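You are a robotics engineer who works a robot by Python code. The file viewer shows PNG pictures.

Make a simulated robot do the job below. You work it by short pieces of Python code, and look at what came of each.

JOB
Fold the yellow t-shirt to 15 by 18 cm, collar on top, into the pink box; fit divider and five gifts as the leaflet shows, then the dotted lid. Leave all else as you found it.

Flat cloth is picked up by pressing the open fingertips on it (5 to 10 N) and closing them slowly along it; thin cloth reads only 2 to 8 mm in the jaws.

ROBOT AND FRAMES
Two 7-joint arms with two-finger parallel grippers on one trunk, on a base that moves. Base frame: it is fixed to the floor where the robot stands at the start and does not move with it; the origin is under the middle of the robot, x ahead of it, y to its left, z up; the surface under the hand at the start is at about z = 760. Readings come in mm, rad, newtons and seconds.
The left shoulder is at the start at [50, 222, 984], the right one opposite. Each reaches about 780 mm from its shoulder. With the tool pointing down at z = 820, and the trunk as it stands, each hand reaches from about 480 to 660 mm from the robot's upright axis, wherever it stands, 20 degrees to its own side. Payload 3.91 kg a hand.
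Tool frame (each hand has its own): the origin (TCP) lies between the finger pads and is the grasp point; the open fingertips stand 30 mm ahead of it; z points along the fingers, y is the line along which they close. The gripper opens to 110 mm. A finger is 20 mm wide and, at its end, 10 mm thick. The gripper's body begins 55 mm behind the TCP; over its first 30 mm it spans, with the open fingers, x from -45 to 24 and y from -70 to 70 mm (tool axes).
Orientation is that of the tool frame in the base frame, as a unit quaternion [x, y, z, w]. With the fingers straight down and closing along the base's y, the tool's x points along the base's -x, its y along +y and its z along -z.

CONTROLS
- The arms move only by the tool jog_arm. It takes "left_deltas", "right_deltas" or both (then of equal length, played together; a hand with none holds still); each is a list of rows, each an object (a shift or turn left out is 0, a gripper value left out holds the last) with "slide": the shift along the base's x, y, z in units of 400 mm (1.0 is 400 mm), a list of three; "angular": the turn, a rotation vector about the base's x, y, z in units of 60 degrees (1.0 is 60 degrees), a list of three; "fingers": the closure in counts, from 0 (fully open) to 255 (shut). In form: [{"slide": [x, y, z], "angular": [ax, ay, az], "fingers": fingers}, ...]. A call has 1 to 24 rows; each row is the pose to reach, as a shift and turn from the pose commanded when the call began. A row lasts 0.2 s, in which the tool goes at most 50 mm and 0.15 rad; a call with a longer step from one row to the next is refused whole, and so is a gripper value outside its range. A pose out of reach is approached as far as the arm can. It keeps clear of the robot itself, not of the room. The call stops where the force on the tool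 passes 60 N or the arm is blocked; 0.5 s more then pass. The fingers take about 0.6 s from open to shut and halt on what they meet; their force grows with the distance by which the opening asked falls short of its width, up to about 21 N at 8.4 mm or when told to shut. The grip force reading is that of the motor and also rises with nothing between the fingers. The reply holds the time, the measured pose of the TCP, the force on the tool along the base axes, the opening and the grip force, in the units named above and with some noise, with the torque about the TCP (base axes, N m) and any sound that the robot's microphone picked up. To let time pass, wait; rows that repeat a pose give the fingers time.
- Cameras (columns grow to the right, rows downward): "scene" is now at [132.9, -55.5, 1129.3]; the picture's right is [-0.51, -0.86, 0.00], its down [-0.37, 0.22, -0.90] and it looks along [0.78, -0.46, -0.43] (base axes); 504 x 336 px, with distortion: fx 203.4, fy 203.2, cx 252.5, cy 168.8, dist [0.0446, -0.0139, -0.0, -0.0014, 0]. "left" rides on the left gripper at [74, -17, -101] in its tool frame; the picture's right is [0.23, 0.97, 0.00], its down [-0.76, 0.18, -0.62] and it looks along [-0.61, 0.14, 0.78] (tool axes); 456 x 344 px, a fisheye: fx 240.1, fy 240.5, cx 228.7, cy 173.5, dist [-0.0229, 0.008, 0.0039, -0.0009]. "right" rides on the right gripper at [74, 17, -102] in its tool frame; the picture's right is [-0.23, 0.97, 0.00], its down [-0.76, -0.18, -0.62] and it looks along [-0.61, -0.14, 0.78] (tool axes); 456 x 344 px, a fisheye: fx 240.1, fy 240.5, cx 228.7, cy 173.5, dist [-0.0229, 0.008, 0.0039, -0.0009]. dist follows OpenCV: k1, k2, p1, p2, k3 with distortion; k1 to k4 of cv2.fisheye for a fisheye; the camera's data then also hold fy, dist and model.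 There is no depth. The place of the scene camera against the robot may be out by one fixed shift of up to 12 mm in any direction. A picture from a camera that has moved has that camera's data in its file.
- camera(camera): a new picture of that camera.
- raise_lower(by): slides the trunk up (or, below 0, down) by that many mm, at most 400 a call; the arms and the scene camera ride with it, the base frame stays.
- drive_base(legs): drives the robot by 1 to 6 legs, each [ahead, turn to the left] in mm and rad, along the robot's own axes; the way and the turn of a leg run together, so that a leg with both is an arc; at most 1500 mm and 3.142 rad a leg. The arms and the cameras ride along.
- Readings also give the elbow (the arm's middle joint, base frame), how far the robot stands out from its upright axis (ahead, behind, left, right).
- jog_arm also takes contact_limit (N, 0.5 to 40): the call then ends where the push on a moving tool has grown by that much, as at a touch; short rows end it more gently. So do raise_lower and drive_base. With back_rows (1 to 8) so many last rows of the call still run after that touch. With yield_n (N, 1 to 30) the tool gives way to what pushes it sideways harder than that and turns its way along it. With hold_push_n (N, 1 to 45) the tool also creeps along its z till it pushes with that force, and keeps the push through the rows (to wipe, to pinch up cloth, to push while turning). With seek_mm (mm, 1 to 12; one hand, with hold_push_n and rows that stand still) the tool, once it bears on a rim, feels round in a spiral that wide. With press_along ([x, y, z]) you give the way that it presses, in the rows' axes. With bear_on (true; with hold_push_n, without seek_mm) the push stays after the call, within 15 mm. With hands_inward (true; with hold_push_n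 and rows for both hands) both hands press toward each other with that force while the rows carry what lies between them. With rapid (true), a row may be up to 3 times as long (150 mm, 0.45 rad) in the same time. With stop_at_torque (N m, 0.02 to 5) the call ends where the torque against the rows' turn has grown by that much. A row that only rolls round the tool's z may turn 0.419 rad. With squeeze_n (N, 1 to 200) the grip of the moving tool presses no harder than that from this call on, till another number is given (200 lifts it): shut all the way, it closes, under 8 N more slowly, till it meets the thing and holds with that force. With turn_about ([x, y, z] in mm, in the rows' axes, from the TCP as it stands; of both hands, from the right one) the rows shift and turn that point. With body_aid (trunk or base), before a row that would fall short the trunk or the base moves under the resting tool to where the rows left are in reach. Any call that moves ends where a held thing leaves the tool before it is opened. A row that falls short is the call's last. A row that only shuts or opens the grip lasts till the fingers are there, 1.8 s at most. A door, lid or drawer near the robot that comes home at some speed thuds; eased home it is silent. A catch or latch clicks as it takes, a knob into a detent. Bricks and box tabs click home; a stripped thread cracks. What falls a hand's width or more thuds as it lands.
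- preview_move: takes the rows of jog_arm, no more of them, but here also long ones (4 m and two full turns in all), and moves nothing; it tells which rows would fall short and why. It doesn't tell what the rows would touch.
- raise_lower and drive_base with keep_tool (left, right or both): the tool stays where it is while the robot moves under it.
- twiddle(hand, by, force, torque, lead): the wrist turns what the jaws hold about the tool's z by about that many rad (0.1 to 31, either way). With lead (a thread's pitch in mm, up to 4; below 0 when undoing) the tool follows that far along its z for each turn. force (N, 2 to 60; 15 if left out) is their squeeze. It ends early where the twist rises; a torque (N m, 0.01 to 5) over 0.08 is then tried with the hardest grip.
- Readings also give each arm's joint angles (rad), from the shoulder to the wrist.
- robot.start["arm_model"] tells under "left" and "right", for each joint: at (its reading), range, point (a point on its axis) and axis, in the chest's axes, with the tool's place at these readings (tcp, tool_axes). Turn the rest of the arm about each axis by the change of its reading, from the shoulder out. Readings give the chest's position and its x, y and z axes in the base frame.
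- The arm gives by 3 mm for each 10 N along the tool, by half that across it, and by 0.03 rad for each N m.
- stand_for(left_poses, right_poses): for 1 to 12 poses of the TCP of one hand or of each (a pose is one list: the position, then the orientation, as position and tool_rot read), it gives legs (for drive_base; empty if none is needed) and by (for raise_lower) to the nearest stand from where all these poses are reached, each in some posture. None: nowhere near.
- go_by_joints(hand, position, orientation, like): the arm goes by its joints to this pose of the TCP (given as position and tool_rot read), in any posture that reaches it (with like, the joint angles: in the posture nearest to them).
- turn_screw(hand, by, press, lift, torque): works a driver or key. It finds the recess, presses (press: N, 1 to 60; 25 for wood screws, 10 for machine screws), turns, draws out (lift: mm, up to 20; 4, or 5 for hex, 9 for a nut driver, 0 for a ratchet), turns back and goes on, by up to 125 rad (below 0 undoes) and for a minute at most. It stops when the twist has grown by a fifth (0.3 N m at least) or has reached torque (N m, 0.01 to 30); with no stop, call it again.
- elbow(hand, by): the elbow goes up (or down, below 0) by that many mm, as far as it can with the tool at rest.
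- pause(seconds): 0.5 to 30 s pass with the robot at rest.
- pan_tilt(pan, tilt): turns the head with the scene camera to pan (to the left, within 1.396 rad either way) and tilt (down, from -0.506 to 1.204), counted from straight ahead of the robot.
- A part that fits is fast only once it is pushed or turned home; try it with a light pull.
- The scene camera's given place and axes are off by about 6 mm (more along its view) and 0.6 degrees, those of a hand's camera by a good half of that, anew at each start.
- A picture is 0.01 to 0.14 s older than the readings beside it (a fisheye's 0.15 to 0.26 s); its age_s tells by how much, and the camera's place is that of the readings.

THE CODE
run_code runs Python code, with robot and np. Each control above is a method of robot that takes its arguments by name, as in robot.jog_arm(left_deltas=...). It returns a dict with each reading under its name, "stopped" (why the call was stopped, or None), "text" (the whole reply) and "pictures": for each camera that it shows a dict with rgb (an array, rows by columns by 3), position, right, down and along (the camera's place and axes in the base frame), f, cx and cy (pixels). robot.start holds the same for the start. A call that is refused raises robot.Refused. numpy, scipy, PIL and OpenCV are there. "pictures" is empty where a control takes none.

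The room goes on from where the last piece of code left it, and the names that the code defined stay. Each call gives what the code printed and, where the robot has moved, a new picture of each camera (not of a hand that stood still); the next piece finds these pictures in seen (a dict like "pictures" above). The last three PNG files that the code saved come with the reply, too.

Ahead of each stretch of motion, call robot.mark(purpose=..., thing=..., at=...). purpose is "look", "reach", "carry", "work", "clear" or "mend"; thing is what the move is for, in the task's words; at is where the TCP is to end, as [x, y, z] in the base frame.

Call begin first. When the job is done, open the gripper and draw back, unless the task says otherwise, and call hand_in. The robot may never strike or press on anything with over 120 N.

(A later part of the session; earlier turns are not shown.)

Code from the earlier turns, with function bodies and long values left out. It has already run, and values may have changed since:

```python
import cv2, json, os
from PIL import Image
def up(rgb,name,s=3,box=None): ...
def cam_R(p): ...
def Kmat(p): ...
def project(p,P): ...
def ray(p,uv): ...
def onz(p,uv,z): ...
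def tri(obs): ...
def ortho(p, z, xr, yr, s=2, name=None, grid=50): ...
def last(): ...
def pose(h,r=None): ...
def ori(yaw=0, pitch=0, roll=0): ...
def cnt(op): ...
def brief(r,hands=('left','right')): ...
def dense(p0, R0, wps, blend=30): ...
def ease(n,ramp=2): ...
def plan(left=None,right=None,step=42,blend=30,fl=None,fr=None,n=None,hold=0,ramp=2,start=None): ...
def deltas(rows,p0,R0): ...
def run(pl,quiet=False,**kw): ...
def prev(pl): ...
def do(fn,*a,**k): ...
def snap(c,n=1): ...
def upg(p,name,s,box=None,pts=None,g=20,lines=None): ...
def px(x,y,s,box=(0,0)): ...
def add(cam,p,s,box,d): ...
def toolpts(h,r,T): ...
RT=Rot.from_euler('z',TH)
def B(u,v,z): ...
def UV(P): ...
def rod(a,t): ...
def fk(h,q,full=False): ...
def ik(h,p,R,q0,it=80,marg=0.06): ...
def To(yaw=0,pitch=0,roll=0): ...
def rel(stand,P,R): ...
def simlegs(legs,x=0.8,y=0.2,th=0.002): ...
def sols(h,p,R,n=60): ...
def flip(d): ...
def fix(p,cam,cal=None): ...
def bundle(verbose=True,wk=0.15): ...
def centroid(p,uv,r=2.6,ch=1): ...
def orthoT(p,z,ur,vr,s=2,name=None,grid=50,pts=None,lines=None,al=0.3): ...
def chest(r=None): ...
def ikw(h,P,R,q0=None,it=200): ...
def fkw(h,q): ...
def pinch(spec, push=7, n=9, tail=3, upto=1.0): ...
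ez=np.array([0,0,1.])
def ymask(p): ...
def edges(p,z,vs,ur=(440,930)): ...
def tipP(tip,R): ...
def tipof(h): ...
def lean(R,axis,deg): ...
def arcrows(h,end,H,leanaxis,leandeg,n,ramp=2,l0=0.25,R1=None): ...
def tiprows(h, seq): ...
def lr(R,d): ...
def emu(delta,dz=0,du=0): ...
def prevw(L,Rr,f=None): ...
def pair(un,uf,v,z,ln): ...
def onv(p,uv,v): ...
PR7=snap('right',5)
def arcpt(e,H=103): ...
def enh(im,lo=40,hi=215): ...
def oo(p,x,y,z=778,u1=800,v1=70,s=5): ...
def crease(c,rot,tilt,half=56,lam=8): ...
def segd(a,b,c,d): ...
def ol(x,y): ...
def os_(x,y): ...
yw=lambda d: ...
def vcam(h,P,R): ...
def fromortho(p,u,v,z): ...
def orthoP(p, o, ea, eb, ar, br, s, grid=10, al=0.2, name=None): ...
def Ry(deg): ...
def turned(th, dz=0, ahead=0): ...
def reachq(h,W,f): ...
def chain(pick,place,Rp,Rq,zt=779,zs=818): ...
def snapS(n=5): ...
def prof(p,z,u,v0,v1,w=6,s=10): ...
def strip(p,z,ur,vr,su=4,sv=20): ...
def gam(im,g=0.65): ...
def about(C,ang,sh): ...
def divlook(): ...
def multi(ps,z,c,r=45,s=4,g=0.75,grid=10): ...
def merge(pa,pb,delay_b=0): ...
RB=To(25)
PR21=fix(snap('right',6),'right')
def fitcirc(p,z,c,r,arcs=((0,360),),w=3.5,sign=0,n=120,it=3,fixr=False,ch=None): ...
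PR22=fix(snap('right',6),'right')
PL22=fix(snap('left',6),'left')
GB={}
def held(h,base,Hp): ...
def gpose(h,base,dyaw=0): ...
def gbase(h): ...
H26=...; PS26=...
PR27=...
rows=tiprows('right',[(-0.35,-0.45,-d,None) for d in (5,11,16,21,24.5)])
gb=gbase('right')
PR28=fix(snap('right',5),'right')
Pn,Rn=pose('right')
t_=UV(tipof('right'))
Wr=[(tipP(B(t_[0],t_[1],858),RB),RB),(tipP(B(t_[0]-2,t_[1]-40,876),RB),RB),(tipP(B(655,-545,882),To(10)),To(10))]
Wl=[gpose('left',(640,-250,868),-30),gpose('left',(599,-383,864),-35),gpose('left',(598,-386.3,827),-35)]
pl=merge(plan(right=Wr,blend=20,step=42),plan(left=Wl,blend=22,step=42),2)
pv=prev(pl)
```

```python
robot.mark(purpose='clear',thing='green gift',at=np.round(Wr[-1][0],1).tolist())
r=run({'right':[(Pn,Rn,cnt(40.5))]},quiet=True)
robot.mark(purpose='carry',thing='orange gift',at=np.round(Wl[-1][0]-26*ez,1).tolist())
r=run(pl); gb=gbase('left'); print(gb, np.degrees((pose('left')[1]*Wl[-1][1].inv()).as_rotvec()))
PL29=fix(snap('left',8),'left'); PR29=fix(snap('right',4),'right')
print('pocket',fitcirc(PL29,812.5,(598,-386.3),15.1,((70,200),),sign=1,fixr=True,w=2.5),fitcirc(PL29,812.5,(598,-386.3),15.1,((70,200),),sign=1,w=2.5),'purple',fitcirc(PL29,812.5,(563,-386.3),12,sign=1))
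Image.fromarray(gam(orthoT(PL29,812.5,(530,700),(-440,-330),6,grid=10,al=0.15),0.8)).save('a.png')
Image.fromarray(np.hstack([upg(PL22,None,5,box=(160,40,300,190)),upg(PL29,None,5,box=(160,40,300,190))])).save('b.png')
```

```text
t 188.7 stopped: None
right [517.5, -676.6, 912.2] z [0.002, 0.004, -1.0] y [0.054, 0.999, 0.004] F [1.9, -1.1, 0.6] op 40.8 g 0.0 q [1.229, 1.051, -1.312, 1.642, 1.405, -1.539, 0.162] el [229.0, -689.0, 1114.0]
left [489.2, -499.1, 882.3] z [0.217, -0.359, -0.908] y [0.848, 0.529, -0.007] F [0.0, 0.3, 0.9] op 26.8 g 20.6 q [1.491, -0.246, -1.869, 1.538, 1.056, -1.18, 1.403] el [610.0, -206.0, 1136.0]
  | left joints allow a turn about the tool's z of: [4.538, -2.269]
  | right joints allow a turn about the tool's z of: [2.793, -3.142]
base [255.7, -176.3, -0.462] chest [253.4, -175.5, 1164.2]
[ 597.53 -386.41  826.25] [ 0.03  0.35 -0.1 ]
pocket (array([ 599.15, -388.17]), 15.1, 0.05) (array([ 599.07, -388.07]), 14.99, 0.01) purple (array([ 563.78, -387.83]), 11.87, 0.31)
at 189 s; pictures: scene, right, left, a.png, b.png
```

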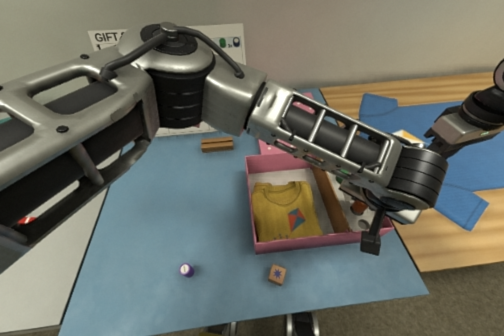

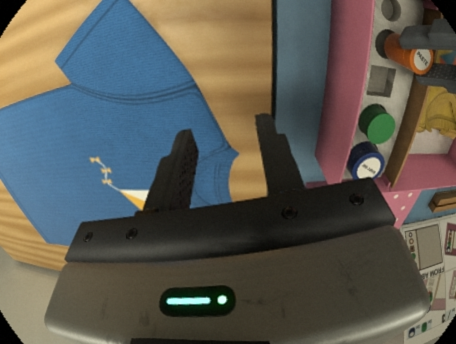

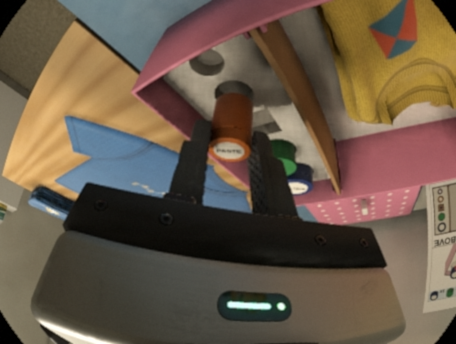

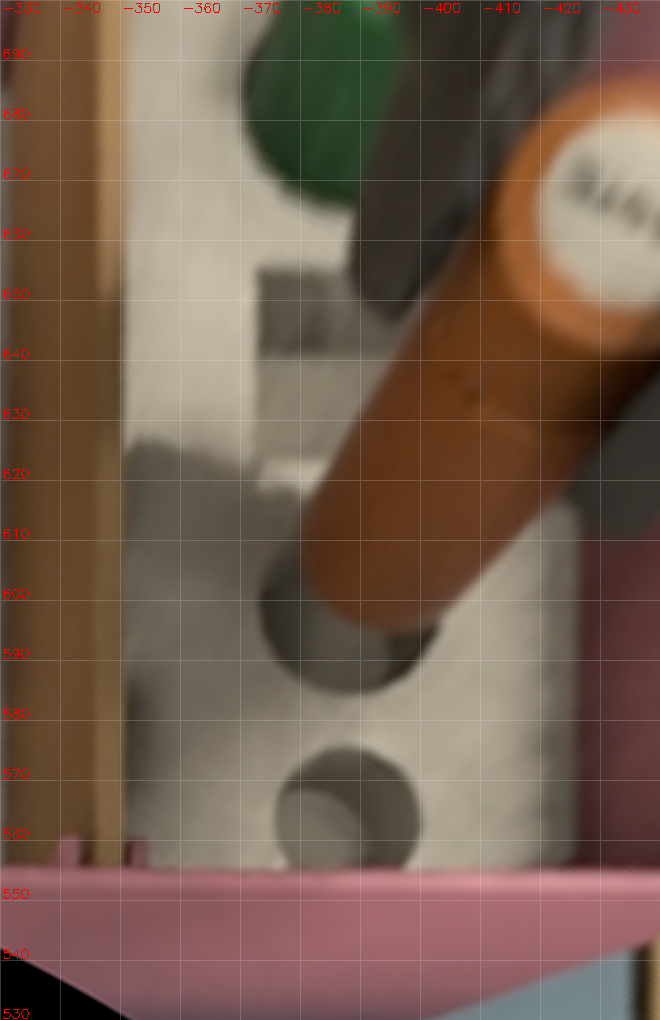

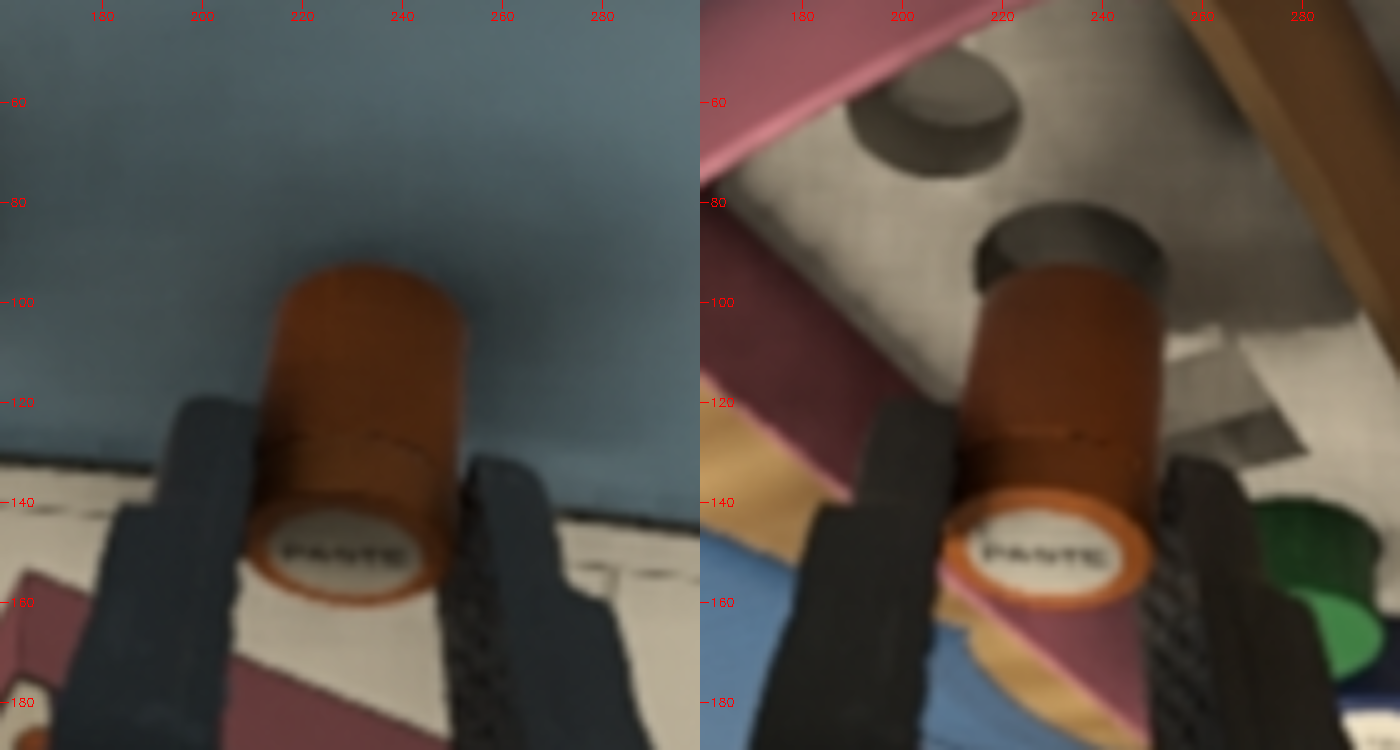

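```python
PR29=fix(snap('right',10),'right'); print(UV(PR29['position']),UV(PL29['position']))
print('R pocket',fitcirc(PR29,812.5,(594.6,-388.6),15.05,((200,340),),sign=1,fixr=True,w=2.5),'purple',fitcirc(PR29,812.5,(559.5,-388.4),12,sign=1))
for z in (824.5,826.3,828): print(z,'R base',fitcirc(PR29,z,(594,-388),13.4,((195,345),),fixr=True,w=3,sign=1,ch=(-1,0,1)))
for z in (864,865.8,867.5): print(z,'R label',fitcirc(PR29,z,(594,-388),9.9,sign=-1,w=3,ch=(0,0.3,1)))
print('L label',fitcirc(PL29,865.8,(597.5,-386.4),9.9,sign=-1,w=3,ch=(0,0.3,1)),'L base',fitcirc(PL29,826.25,(597.5,-386.4),13.4,((70,200),),fixr=True,w=2,sign=1,ch=(-1,0,1)))
for z in (811,812.5,814,815.5): print(z,fitcirc(PL29,z,(598.5,-387.6),15.1,((70,200),),sign=1,w=2.5)[:2],fitcirc(PL29,z,(563.3,-387.3),12,((-110,110),),sign=1)[:2])
print('PR28',fitcirc(PR28,812.5,(594.6,-388.6),15.05,((-70,70),),sign=1,fixr=True),'PR7f',fitcirc(fix(PR7,'right'),812.5,(596.5,-388),15,sign=1),fitcirc(fix(PR7,'right'),812.5,(561,-387.6),12,sign=1))
Image.fromarray(np.hstack([multi((PR29,),z,(595,-385),r=30,s=9,grid=5) for z in (812.5,826.3,865.8)])).save('a.png')
```

```text
[ 576.98 -538.12 1017.96] [ 495.95 -308.76  945.92]
R pocket (array([ 594.71, -388.03]), 15.05, 0.1) purple (array([ 559.28, -387.71]), 12.03, 0.19)
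824.5 R base (array([ 594.75, -387.15]), 13.4, 0.1)
826.3 R base (array([ 594.59, -388.42]), 13.4, 0.11)
828 R base (array([ 594.45, -389.59]), 13.4, 0.11)
864 R label (array([ 595.19, -387.08]), 9.77, 0.2)
865.8 R label (array([ 594.97, -388.85]), 9.65, 0.2)
867.5 R label (array([ 594.78, -390.52]), 9.54, 0.2)
L label (array([ 597.35, -385.15]), 9.79, 0.1) L base (array([ 598.15, -385.94]), 13.4, 0.11)
811 (array([ 600.18, -388.92]), 15.11) (array([ 563.95, -388.73]), 12.38)
812.5 (array([ 599.1 , -388.09]), 15.02) (array([ 563.2 , -387.85]), 12.24)
814 (array([ 597.94, -387.21]), 14.86) (array([ 562.46, -386.95]), 12.1)
815.5 (array([ 596.76, -386.32]), 14.7) (array([ 561.69, -386.07]), 11.97)
PR28 (array([ 594.44, -388.72]), 15.05, 0.01) PR7f (array([ 596.45, -387.72]), 14.93, 0.1) (array([ 560.88, -387.28]), 12.02, 0.09)
at 189 s; pictures: a.png
```

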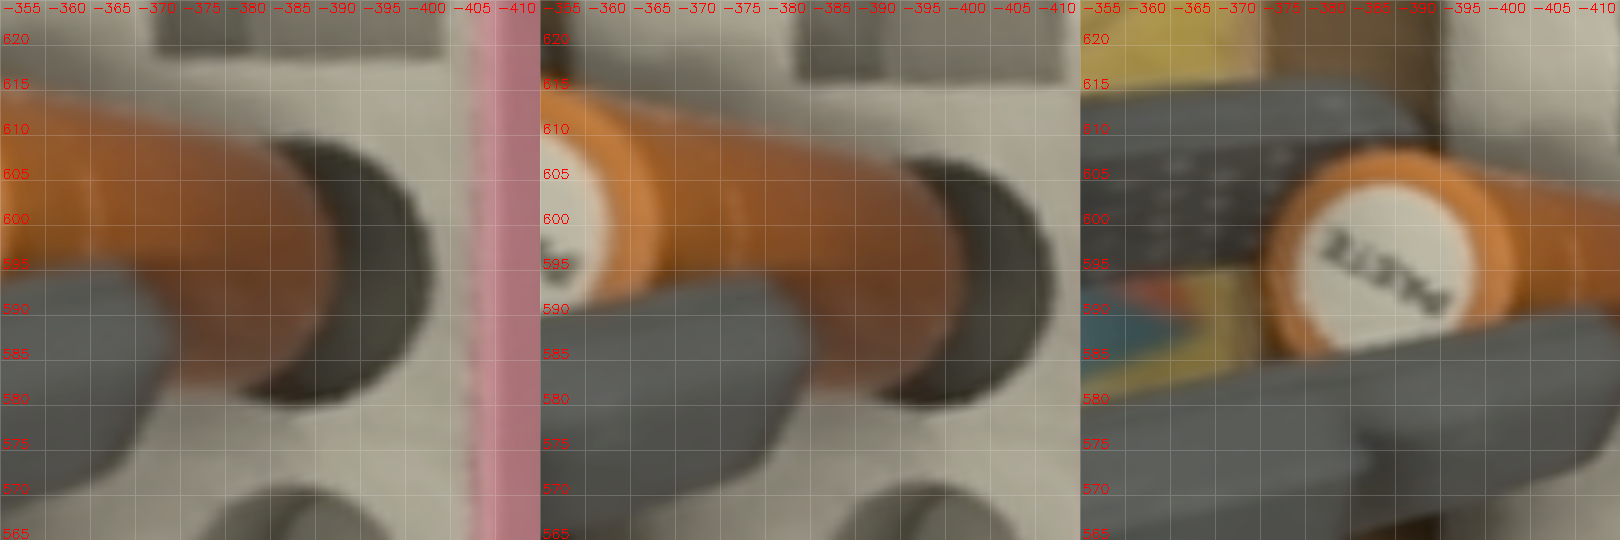

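```python
rows=tiprows('left',[(0,-0.8,-d,None) for d in (5,10,15,19,22.8)])
r=run({'left':rows},contact_limit=5); gb=gbase('left'); print(gb)
PL30=fix(snap('left',5),'left'); PR30=fix(snap('right',5),'right')
Image.fromarray(np.hstack([upg(PL30,None,5,box=(160,40,300,190)),upg(PR30,None,7.5,box=(356,0,456,100))])).save('a.png')
```

```text
t 190.0 stopped: None
left [489.1, -500.4, 860.0] z [0.219, -0.358, -0.908] y [0.848, 0.53, -0.004] F [-0.8, 0.5, 0.5] op 26.8 g 21.2 q [1.443, -0.258, -1.906, 1.499, 1.016, -1.15, 1.407] el [606.0, -208.0, 1122.0]
  | left joints allow a turn about the tool's z of: [4.538, -2.269]
base [255.7, -176.3, -0.462] chest [253.3, -175.6, 1164.1]
[ 597.86 -387.62  803.96]
at 190 s; pictures: scene, left, a.png
```

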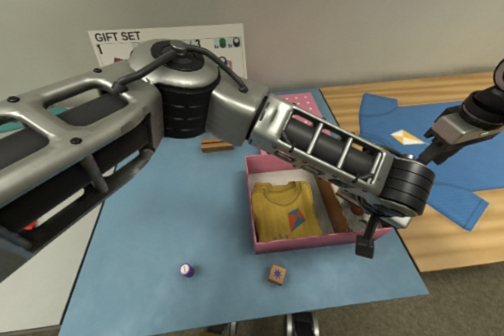

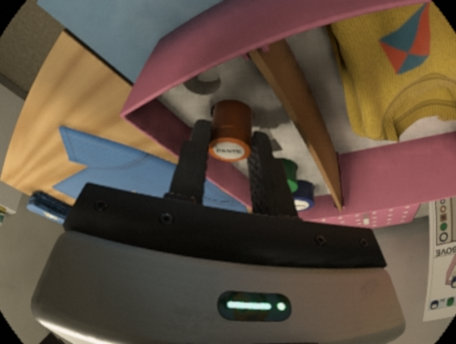

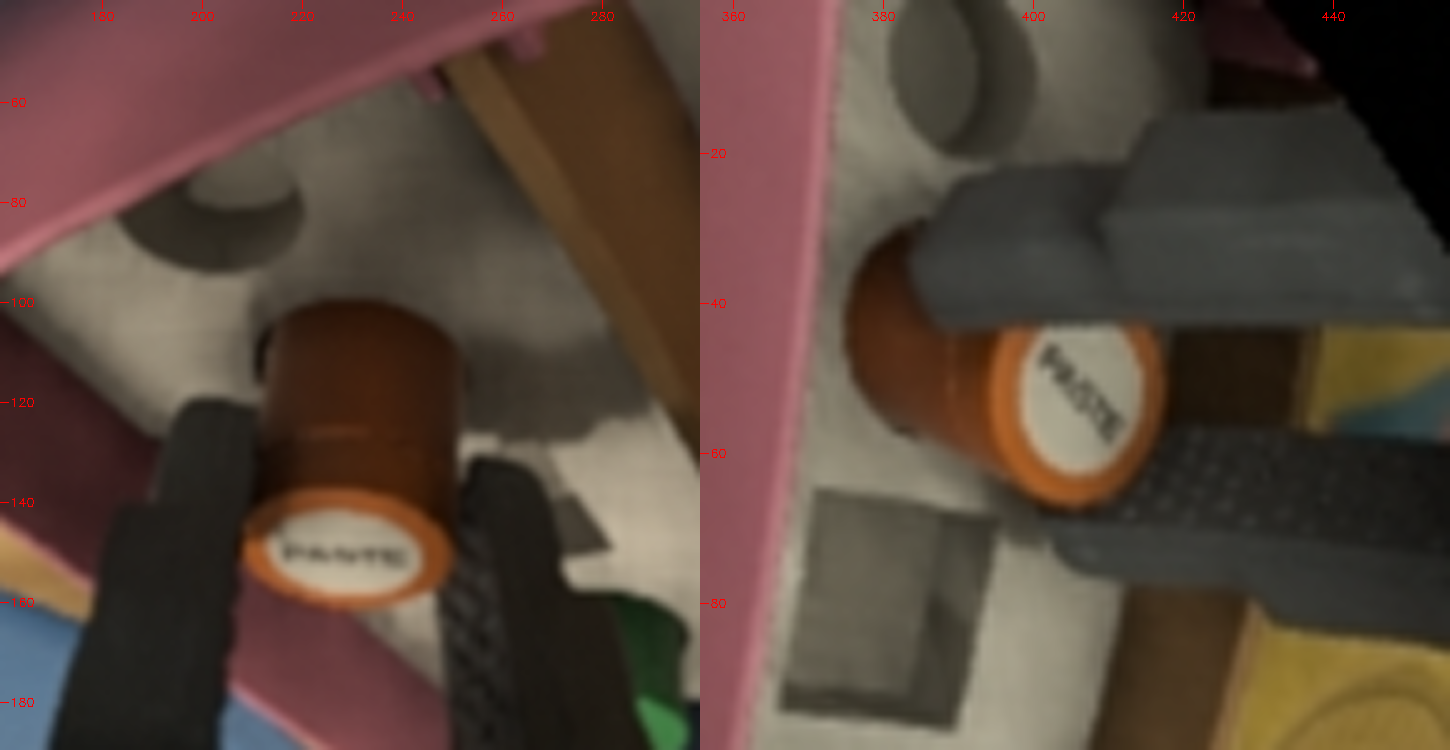

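```python
Pl,Rl=pose('left'); tl=UV(tipof('left')); RW=To(-45,20)
Wl=[(tipP(B(tl[0]-7,tl[1]+7,866),Rl),Rl),(tipP(B(tl[0]+5,tl[1]+70,892),Rl),Rl),(tipP(B(700,-80,905),RW),RW),(tipP(B(730,60,905),RW),RW)]
RBr=To(-27)
Wr=[(tipP(B(575,-370,884),To(-8)),To(-8)),(tipP(B(497,-192,868),To(-25)),To(-25)),(tipP(B(488,-178,826),RBr),RBr)]
pl=merge(plan(left=Wl,blend=25,step=46),plan(right=Wr,blend=22,step=42,fr=cnt(48)),4); pv=prev(pl)
for (a,Ra,_),(b,Rb,_) in zip(pl['left'],pl['right']): print(UV(a+Ra.apply([0,0,30])).round(0),UV(b+Rb.apply([0,0,30])).round(0))
prevw([Wl[-1]]*5,[Wr[-1],(tipP(B(488,-178,780),RBr),RBr),(tipP(B(500,-190,880),RBr),RBr),(tipP(B(634,-389,880),To(0)),To(0)),(tipP(B(634,-389,820),To(0)),To(0))]);
```

```text
17 rows; every row is in reach
[ 594. -385.  847.] [ 655. -544.  882.]
[ 592. -371.  870.] [ 655. -544.  882.]
[ 600. -329.  887.] [ 655. -544.  882.]
[ 615. -287.  894.] [ 655. -544.  882.]
[ 632. -245.  896.] [ 650. -533.  882.]
[ 650. -202.  898.] [ 639. -509.  883.]
[ 667. -160.  901.] [ 622. -473.  883.]
[ 685. -117.  903.] [ 606. -437.  883.]
[701. -74. 905.] [ 590. -402.  884.]
[711. -30. 905.] [ 573. -366.  883.]
[720.  15. 905.] [ 558. -330.  880.]
[727.  45. 905.] [ 542. -294.  877.]
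[730.  60. 905.] [ 526. -258.  874.]
[730.  60. 905.] [ 510. -222.  871.]
[730.  60. 905.] [ 496. -191.  862.]
[730.  60. 905.] [ 491. -182.  838.]
[730.  60. 905.] [ 488. -178.  826.]
every row is in reach
at 190 s; pictures: scene
```

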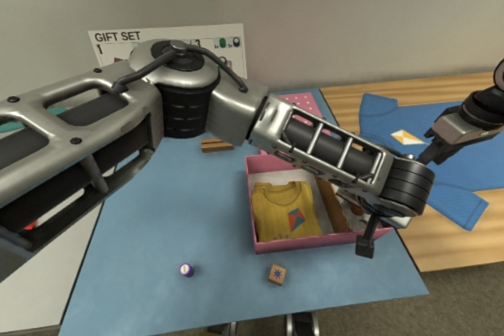

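```python
robot.mark(purpose='clear',thing='orange gift',at=np.round(Wl[-1][0],1).tolist())
r=run({'left':[(Pl,Rl,cnt(33))]},quiet=True)
PR31=fix(snap('right',5),'right')
robot.mark(purpose='reach',thing='brown gift',at=np.round(Wr[-1][0],1).tolist())
r=run(pl); print(UV(tipof('right')))
PR32=fix(snap('right',8),'right'); PS32=snapS(6); PL32=fix(snap('left',4),'left')
for z in (836,838,840,842): print(z,fitcirc(PR31,z,(594.7,-388.3),9.7,((-110,110),),sign=-1,w=3,ch=(0,0.3,1)))
Image.fromarray(np.hstack([multi((PR32,),z,(488,-178),r=28,s=10,grid=5) for z in (792,760)])).save('a.png')
Image.fromarray(np.hstack([upg(PR31,None,7.5,box=(356,0,456,100)),upg(PS32,None,7.5,box=(300,140,400,240))])).save('b.png'); print(UV(PR32['position']))
```

```text
t 194.4 stopped: None
left [719.7, -94.5, 933.3] z [0.187, -0.296, -0.937] y [0.845, 0.534, -0.0] F [0.3, -0.8, 0.0] op 32.8 g 0.0 q [1.827, 1.384, -2.049, 2.227, 1.349, -1.023, 0.342] el [591.0, 228.0, 1173.0]
right [436.7, -281.7, 855.8] z [-0.008, -0.006, -1.0] y [0.636, 0.771, -0.01] F [0.7, -0.4, 0.9] op 47.6 g 0.0 q [1.096, 0.274, -1.689, 2.244, 1.068, -1.672, 2.201] el [403.0, -567.0, 1028.0]
  | left joints allow a turn about the tool's z of: [3.316, -2.618]
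  | right joints allow a turn about the tool's z of: [1.047, -5.585]
base [255.7, -176.2, -0.462] chest [253.4, -175.4, 1163.2]
[ 488.21 -177.74  825.8 ]
836 (array([ 595.59, -384.79]), 10.07, 0.07)
838 (array([ 595.37, -386.48]), 9.97, 0.08)
840 (array([ 595.19, -388.17]), 9.85, 0.08)
842 (array([ 594.97, -389.86]), 9.74, 0.01)
[ 430.   -124.19  961.75]
at 194 s; pictures: scene, right, left, a.png, b.png
```

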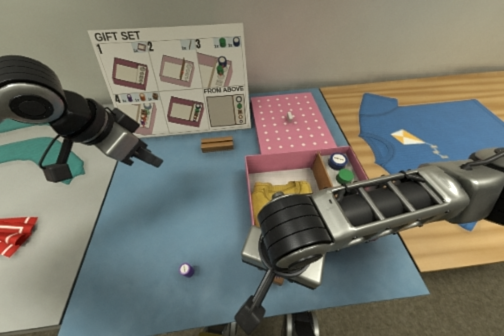

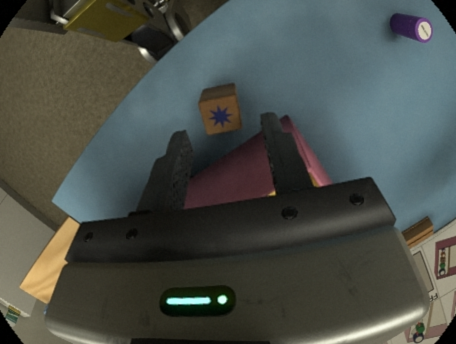

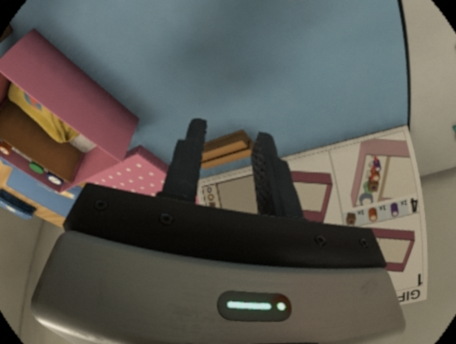

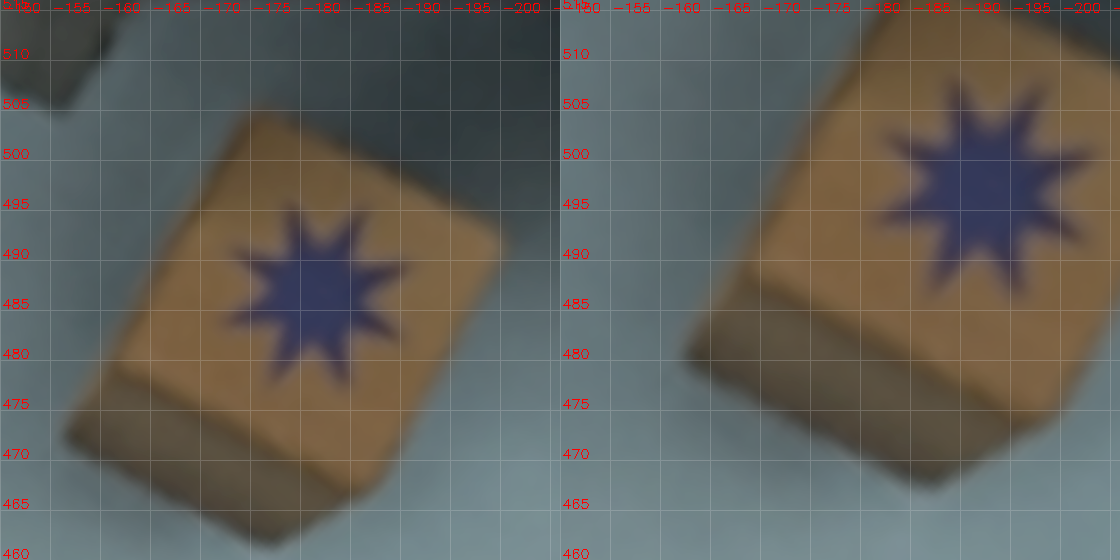

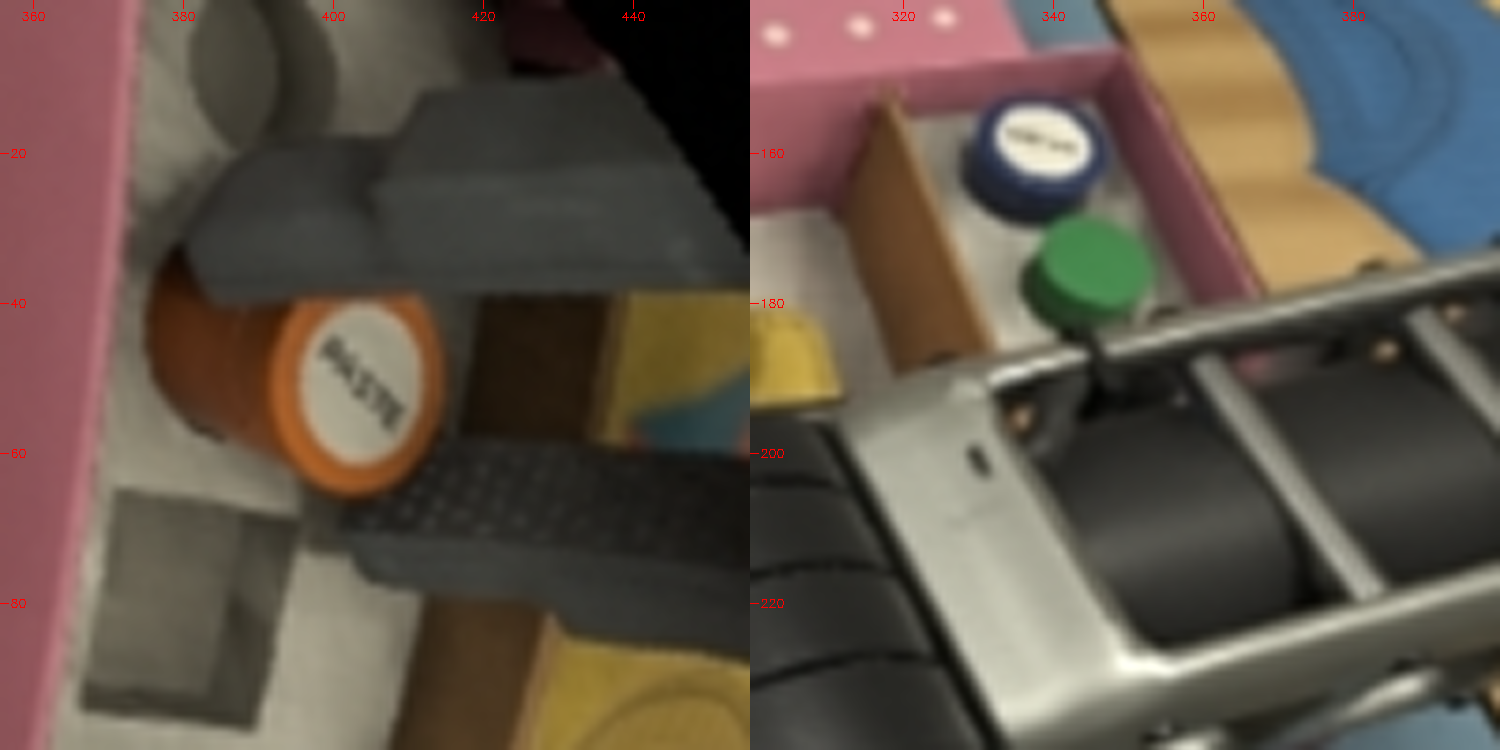

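```python
RBr=To(-28); PBr=tipP(B(486,-181,779.5),RBr)
rows=[(PBr+31*ez,RBr,cnt(44)),(PBr+13*ez,RBr,cnt(42)),(PBr+2*ez,RBr,cnt(40)),(PBr,RBr,cnt(38)),(PBr,RBr,255)]
robot.mark(purpose='reach',thing='brown gift',at=np.round(PBr,1).tolist())
r=run({'right':rows}); print(UV(tipof('right')))
PR33=fix(snap('right',8),'right'); H33=pose('right')
def fitline(p,z,a,b,w=2.5,sign=0,ch=None):
    # edge near the segment a-b in the plane z; returns points found
    a=np.array(a,float); b=np.array(b,float); d=(b-a)/np.linalg.norm(b-a); n_=np.array([-d[1],d[0]])
    s_=np.linspace(0,1,25)[:,None,None]; rs=np.arange(-w,w+1e-6,0.1)[None,:,None]
    Q_=a+(b-a)*s_+n_*rs
    uv=project(p,RT.apply(np.c_[Q_.reshape(-1,2),np.full(Q_.size//2,z)])).reshape(Q_.shape).astype(np.float32)
    pr_=cv2.GaussianBlur(cv2.remap(np.asarray(p['rgb']).astype(np.float32),uv[...,0],uv[...,1],cv2.INTER_CUBIC),(0,0),sigmaX=4,sigmaY=1)
    g=np.gradient(pr_,axis=1); g=np.linalg.norm(g,axis=2) if sign==0 else sign*(g@np.array(ch if ch is not None else (1,1,1)))
    j=g[:,3:-3].argmax(1)+3; off=rs.ravel()[j]; L_=np.linalg.norm(b-a); t=np.linspace(-L_/2,L_/2,25)
    from scipy.optimize import least_squares
    s2=least_squares(lambda x_:x_[0]+x_[1]*t-off,[0,0],loss='soft_l1',f_scale=0.2)
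    return ((a+b)/2+n_*s2.x[0]).round(2),round(float(np.degrees(np.arctan2(d[1],d[0])+np.arctan(s2.x[1]))),2),round(float(np.median(np.abs(s2.fun))),2)
Rt=pose('right')[1]; xa=UV(Rt.apply([1,0,0]))[:2]; ya=UV(Rt.apply([0,1,0]))[:2]; tc=UV(tipof('right'))[:2]
print('x axis',xa,'y angle',np.degrees(np.arctan2(ya[1],ya[0])))
for nm,z,sx in (('base front',760,1),('top front',792,1),('top back',792,-1)):
    m,ang,e=fitline(PR33,z,tc+xa*14.4*sx-ya*10,tc+xa*14.4*sx+ya*10); print(nm,m,ang,e,'x off',((m-tc)@xa).round(2))
Image.fromarray(np.hstack([multi((PR33,),z,(486,-181),r=28,s=10,grid=5) for z in (792,760)])).save('a.png')
for p in (PR27,PR28):
    print([fitline(p,812.5,a,b) for a,b in (((618.3,-400),(618.3,-378)),((650.2,-400),(650.2,-378)),((623,-373),(646,-373)),((623,-405),(646,-405)))])
```

```text
t 196.1 stopped: None
right [433.0, -285.2, 809.5] z [0.004, 0.005, -1.0] y [0.656, 0.755, 0.006] F [0.8, 1.3, 1.0] op 29.1 g 20.6 q [1.016, 0.314, -1.778, 2.185, 0.922, -1.58, 2.176] el [385.0, -571.0, 1007.0]
  | right joints allow a turn about the tool's z of: [1.222, -5.76]
base [255.7, -176.2, -0.462] chest [253.4, -175.4, 1163.2]
[ 485.67 -181.59  779.5 ]
x axis [-0.88  0.47] y angle 61.88536532711585
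base front [ 473.45 -175.06] 61.71 0.06 x off 13.85
top front [ 473.63 -175.16] 61.6 0.03 x off 13.65
top back [ 499.9  -189.19] 61.7 0.04 x off -16.14
[(array([ 618.27, -389.  ]), 89.61, 0.06), (array([ 650.28, -389.  ]), 89.92, 0.03), (array([ 634.5 , -372.86]), -0.32, 0.03), (array([ 634.5 , -404.84]), -0.71, 0.04)]
[(array([ 618.04, -389.  ]), 89.45, 0.04), (array([ 649.95, -389.  ]), 89.69, 0.03), (array([ 634.5 , -373.08]), -0.57, 0.03), (array([ 634.5 , -404.98]), -0.6, 0.03)]
at 196 s; pictures: scene, right, a.png
```

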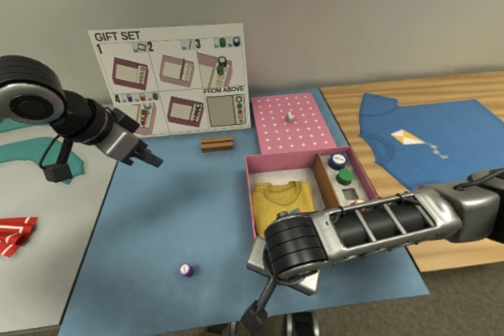

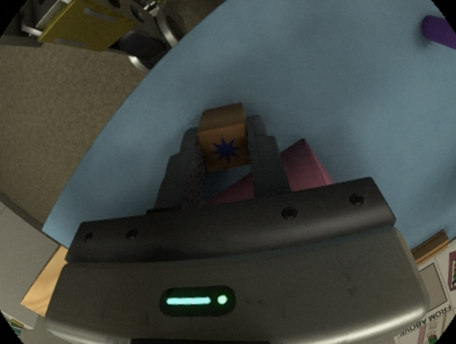

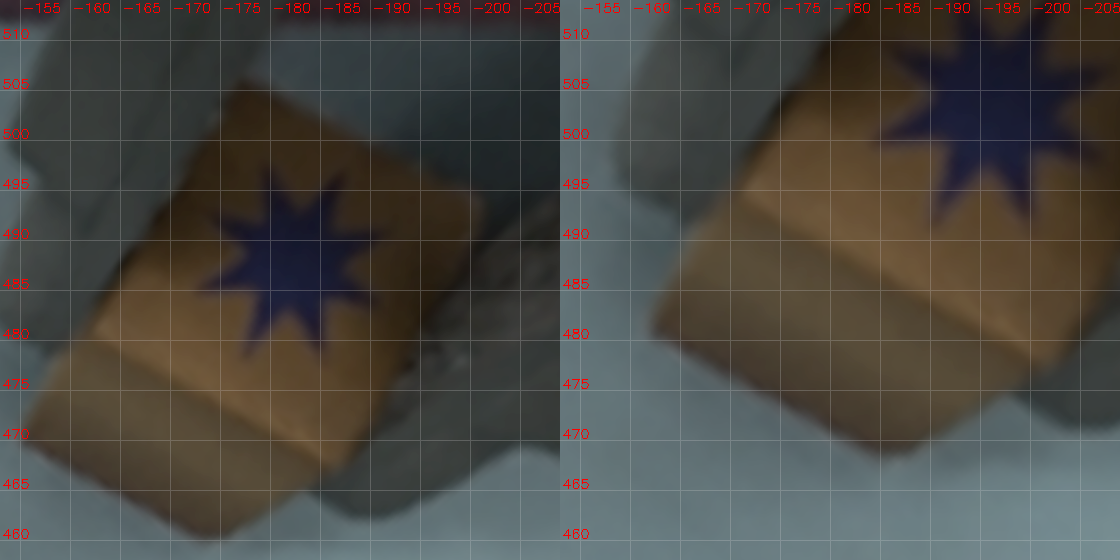

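```python
held('right',(486.66,-181.55,760),H33); print(GB['right'][0])
Wr=[gpose('right',(487,-182,800)),gpose('right',(498,-195,858),3),gpose('right',(570,-298,868),16),gpose('right',(632,-386,862),27.9),gpose('right',(634.1,-388.9,827),27.9)]
pl=plan(right=Wr,blend=20,step=42); pv=prev(pl); print([UV(b+Rb.apply(GB['right'][0])).round(0).tolist() for b,Rb,_ in pl['right']])
if 'every row' in pv['text']:
    robot.mark(purpose='carry',thing='brown gift',at=np.round(Wr[-1][0]-26*ez,1).tolist())
    r=run(pl); gb=gbase('right'); print(gb)
    PR34=fix(snap('right',8),'right')
    print('pocket near',fitline(PR34,812.5,(618.2,-400),(618.2,-378),w=2),'left',fitline(PR34,812.5,(619.5,-373),(625,-373),w=1.5),'right',fitline(PR34,812.5,(619.5,-405),(625,-405),w=1.5))
    print('base front',fitline(PR34,gb[2],(gb[0]-14.7,gb[1]-10),(gb[0]-14.7,gb[1]+10),w=1.8),'top back',fitline(PR34,gb[2]+32,(gb[0]+15.2,gb[1]-10),(gb[0]+15.2,gb[1]+10),w=1.8))
    Image.fromarray(np.hstack([multi((PR34,),z,(630,-389),r=30,s=10,grid=5) for z in (812.5,gb[2])])).save('a.png')
```

```text
[-0.86  0.38 49.5 ]
11 rows; every row is in reach
[[487.0, -182.0, 774.0], [488.0, -183.0, 801.0], [495.0, -191.0, 840.0], [511.0, -214.0, 860.0], [534.0, -247.0, 863.0], [558.0, -281.0, 866.0], [581.0, -314.0, 867.0], [605.0, -348.0, 865.0], [628.0, -381.0, 862.0], [633.0, -388.0, 841.0], [634.0, -389.0, 827.0]]
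t 198.9 stopped: None
right [530.9, -521.2, 876.0] z [0.003, 0.01, -1.0] y [0.227, 0.974, 0.01] F [2.2, 0.6, 0.0] op 29.1 g 21.3 q [1.257, 0.846, -1.515, 1.923, 1.319, -1.466, 0.852] el [287.0, -674.0, 1099.0]
  | right joints allow a turn about the tool's z of: [2.094, -3.84]
base [255.7, -176.3, -0.462] chest [253.3, -175.5, 1163.6]
[ 634.43 -389.2   826.5 ]
pocket near (array([ 617.7, -389. ]), 90.42, 0.17) left (array([ 622.25, -372.82]), -0.67, 0.07) right (array([ 622.25, -404.72]), 2.4, 0.04)
base front (array([ 620.17, -389.2 ]), 91.09, 0.15) top back (array([ 650.12, -389.2 ]), 88.51, 0.05)
at 199 s; pictures: scene, right, a.png
```

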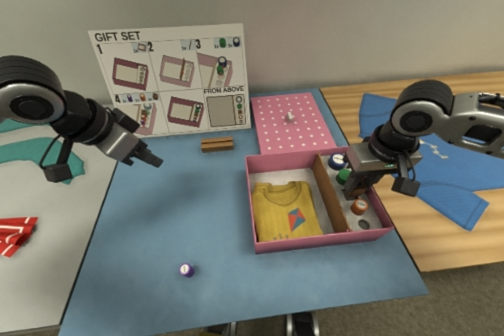

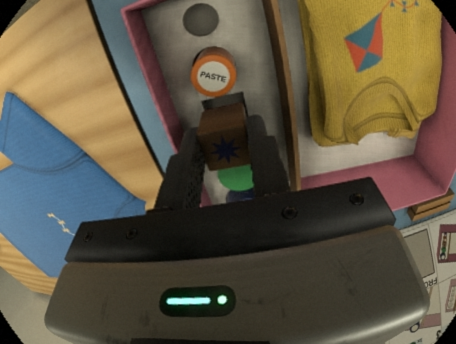

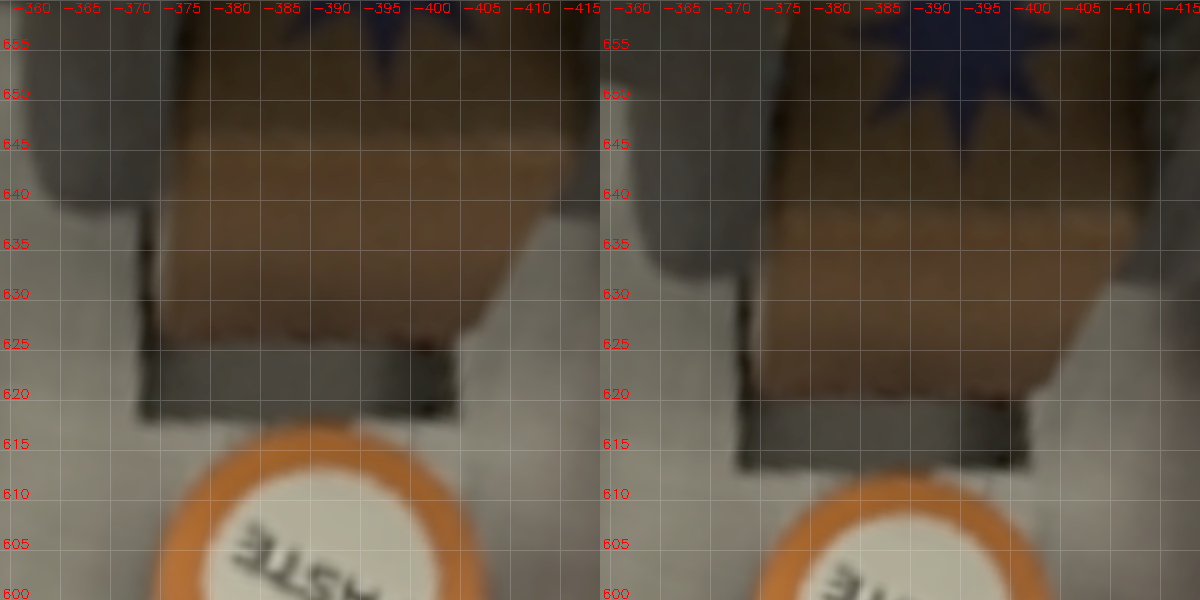

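```python
rows=tiprows('right',[(-0.7,0.35,-d,None) for d in (5,11,16,21,25)])
r=run({'right':rows},contact_limit=5); gb=gbase('right'); print(gb)
PR35=fix(snap('right',5),'right')
Image.fromarray(np.hstack([upg(PR34,None,5,box=(160,40,300,190)),upg(PR35,None,5,box=(160,40,300,190))])).save('a.png')
print('purple pocket',fitcirc(PR34,812.5,(559.3,-388),12,sign=1))
for z in (794,796,798,800): print(z,[fitcirc(p,z,(521,4),7.5,sign=-1,w=4,ch=(0,1,0))[:2] for p in (PR32,fix(PR7,'right'),PS26)])
Image.fromarray(multi((PR32,PS26),797,(521,4),r=25,s=10,grid=5)).save('b.png')
```

```text
t 200.2 stopped: None
right [530.0, -520.1, 851.6] z [-0.001, 0.01, -1.0] y [0.224, 0.974, 0.01] F [1.6, 0.3, 0.3] op 29.1 g 21.1 q [1.21, 0.833, -1.536, 1.895, 1.272, -1.424, 0.846] el [288.0, -672.0, 1088.0]
  | right joints allow a turn about the tool's z of: [2.269, -3.84]
base [255.7, -176.3, -0.462] chest [253.2, -175.5, 1163.6]
[ 633.11 -388.35  802.1 ]
purple pocket (array([ 558.61, -388.74]), 12.07, 0.09)
794 [(array([519.12,   5.91]), 7.86), (array([520.04,   7.7 ]), 7.95), (array([521.25,   4.21]), 8.3)]
796 [(array([518.06,   4.37]), 7.77), (array([520.1 ,   5.36]), 7.89), (array([520.79,   3.64]), 8.28)]
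798 [(array([517.  ,   2.81]), 7.68), (array([520.14,   3.01]), 7.83), (array([520.38,   3.06]), 8.24)]
800 [(array([522.26,   4.77]), 9.1), (array([520.19,   0.7 ]), 7.76), (array([519.95,   2.48]), 8.2)]
at 200 s; pictures: scene, right, a.png, b.png
```

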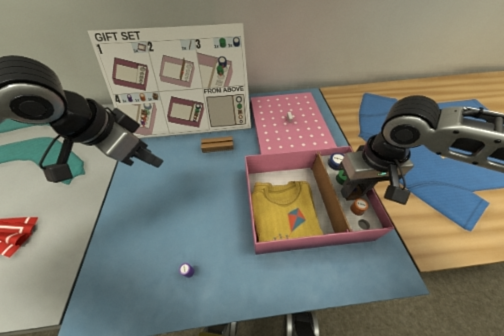

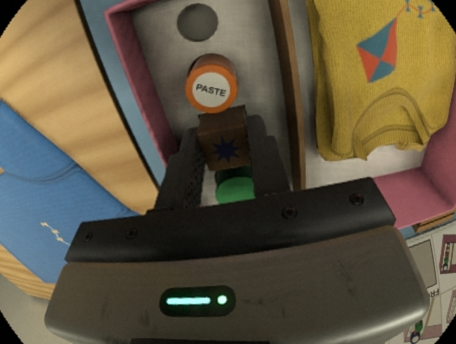

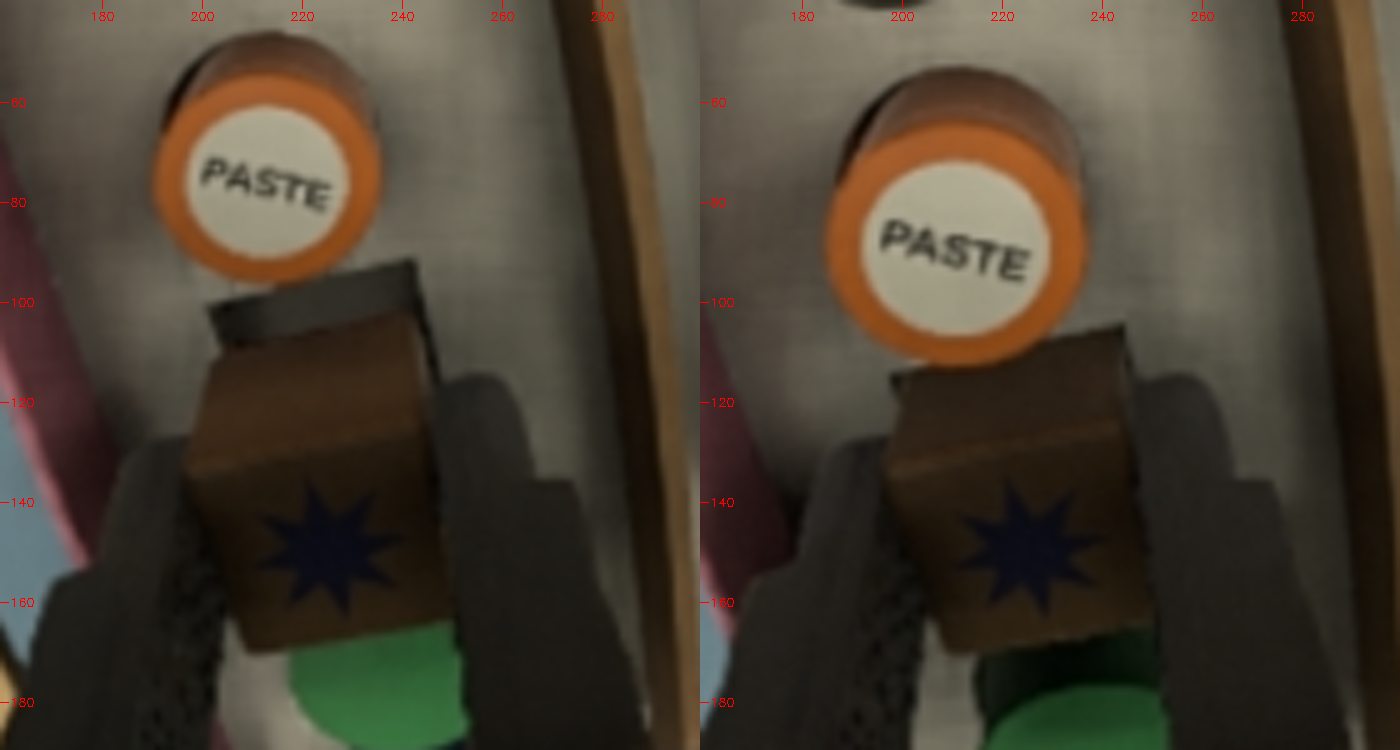

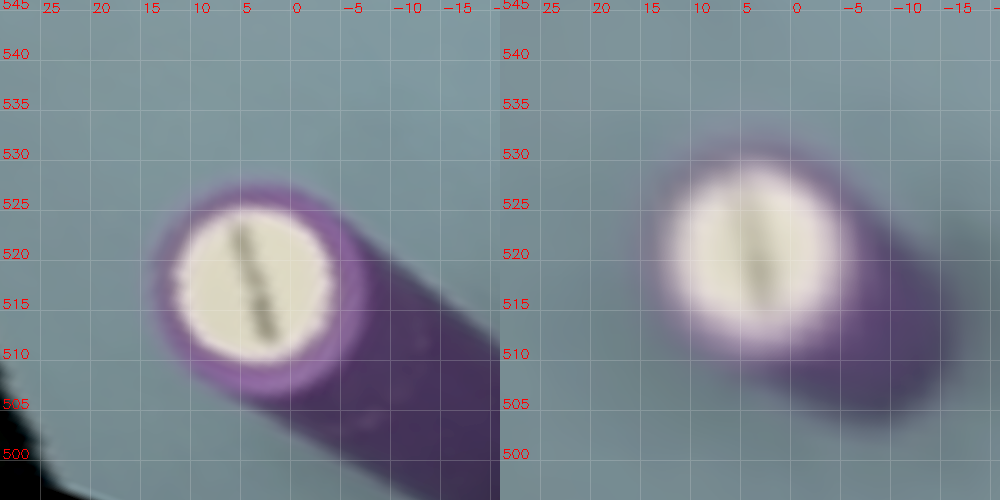

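```python
AX=np.array([253.3,-175.5,0.])
for th in (0,-13,-17):
  for yaw,pit in ((0,0),(30,0),(60,0),(45,10),(60,12)):
    Rp=To(yaw,pit); Rq=To(0,pit)
    W=[(tipP(B(590,-250,880),Rp),Rp),(tipP(B(520,0,850),Rp),Rp),(tipP(B(518.5,4,785),Rp),Rp),(tipP(B(522,-20,880),Rp),Rp),(tipP(B(559,-389,885),Rq),Rq),(tipP(B(559,-389,822),Rq),Rq)]
    print(th,yaw,pit,reachq('right',W,turned(th))[:200])
for th,ah in ((-13,0),(-17,0),(-13,50),(-22,0)):
  for pit in (10,15,20,24):
    Rp=To(0,pit); Rq=To(90,pit)
    W=[(tipP(B(900,-316,850),Rp),Rp),(tipP(B(958,-316,784),Rp),Rp),(tipP(B(955,-316,895),Rp),Rp),(tipP(B(653,-286,895),Rq),Rq),(tipP(B(653,-286,845),Rq),Rq)]
    print('lid',th,ah,pit,reachq('right',W,turned(th,ahead=ah))[:160])
```

```text
0 0 0 right hand would fall short: row 2, 3, 4 (row 2: the arm would meet the robot's body; short by 7.0 mm and 0.0 rad; another posture of the arm reaches the last pose; with body_aid the robot looks for a
0 30 0 every row is in reach
0 60 0 every row is in reach
0 45 10 every row is in reach
0 60 12 every row is in reach
-13 0 0 every row is in reach
-13 30 0 every row is in reach
-13 60 0 every row is in reach
-13 45 10 right hand would fall short: row 5, 6 (row 5: joint 4 at its end (1 is at the shoulder); short by 184.0 mm and 0.401 rad; another posture of the arm reaches the last pose; with body_aid the robot look
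-13 60 12 right hand would fall short: row 5, 6 (row 5: joint 4 at its end (1 is at the shoulder); short by 195.0 mm and 0.559 rad; another posture of the arm reaches the last pose; with body_aid the robot look
-17 0 0 right hand would fall short: row 5 (row 5: joint 4 at its end (1 is at the shoulder); short by 128.0 mm and 0.0 rad; another posture of the arm reaches the last pose; with body_aid the robot looks for
-17 30 0 right hand would fall short: row 5 (row 5: joint 4 at its end (1 is at the shoulder); short by 128.0 mm and 0.192 rad; another posture of the arm reaches the last pose; with body_aid the robot looks f
-17 60 0 right hand would fall short: row 5 (row 5: joint 4 at its end (1 is at the shoulder); short by 128.0 mm and 0.367 rad; another posture of the arm reaches the last pose; with body_aid the robot looks f
-17 45 10 right hand would fall short: row 5, 6 (row 5: joint 4 at its end (1 is at the shoulder); short by 212.0 mm and 0.454 rad; another posture of the arm reaches the last pose; with body_aid the robot look
-17 60 12 right hand would fall short: row 5, 6 (row 5: joint 4 at its end (1 is at the shoulder); short by 223.0 mm and 0.646 rad; the last pose is in reach with the trunk moved by 50.0 mm; with body_aid the r
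lid -13 0 10 right hand would fall short: row 2, 3 (row 2: the arm is stretched; short by 25.0 mm and 0.0 rad; another posture of the arm reaches the last pose; with body_ai
lid -13 0 15 right hand would fall short: row 2 (row 2: the arm is stretched; short by 5.0 mm and 0.0 rad; another posture of the arm reaches the last pose; with body_aid th
lid -13 0 20 every row is in reach
lid -13 0 24 every row is in reach
lid -17 0 10 right hand would fall short: row 2 (row 2: the arm is stretched; short by 7.0 mm and 0.0 rad; another posture of the arm reaches the last pose; with body_aid th
lid -17 0 15 every row is in reach
lid -17 0 20 every row is in reach
lid -17 0 24 every row is in reach
lid -13 50 10 every row is in reach
lid -13 50 15 every row is in reach
lid -13 50 20 every row is in reach
lid -13 50 24 every row is in reach
lid -22 0 10 every row is in reach
lid -22 0 15 every row is in reach
lid -22 0 20 every row is in reach
lid -22 0 24 every row is in reach
at 200 s; pictures: scene
```

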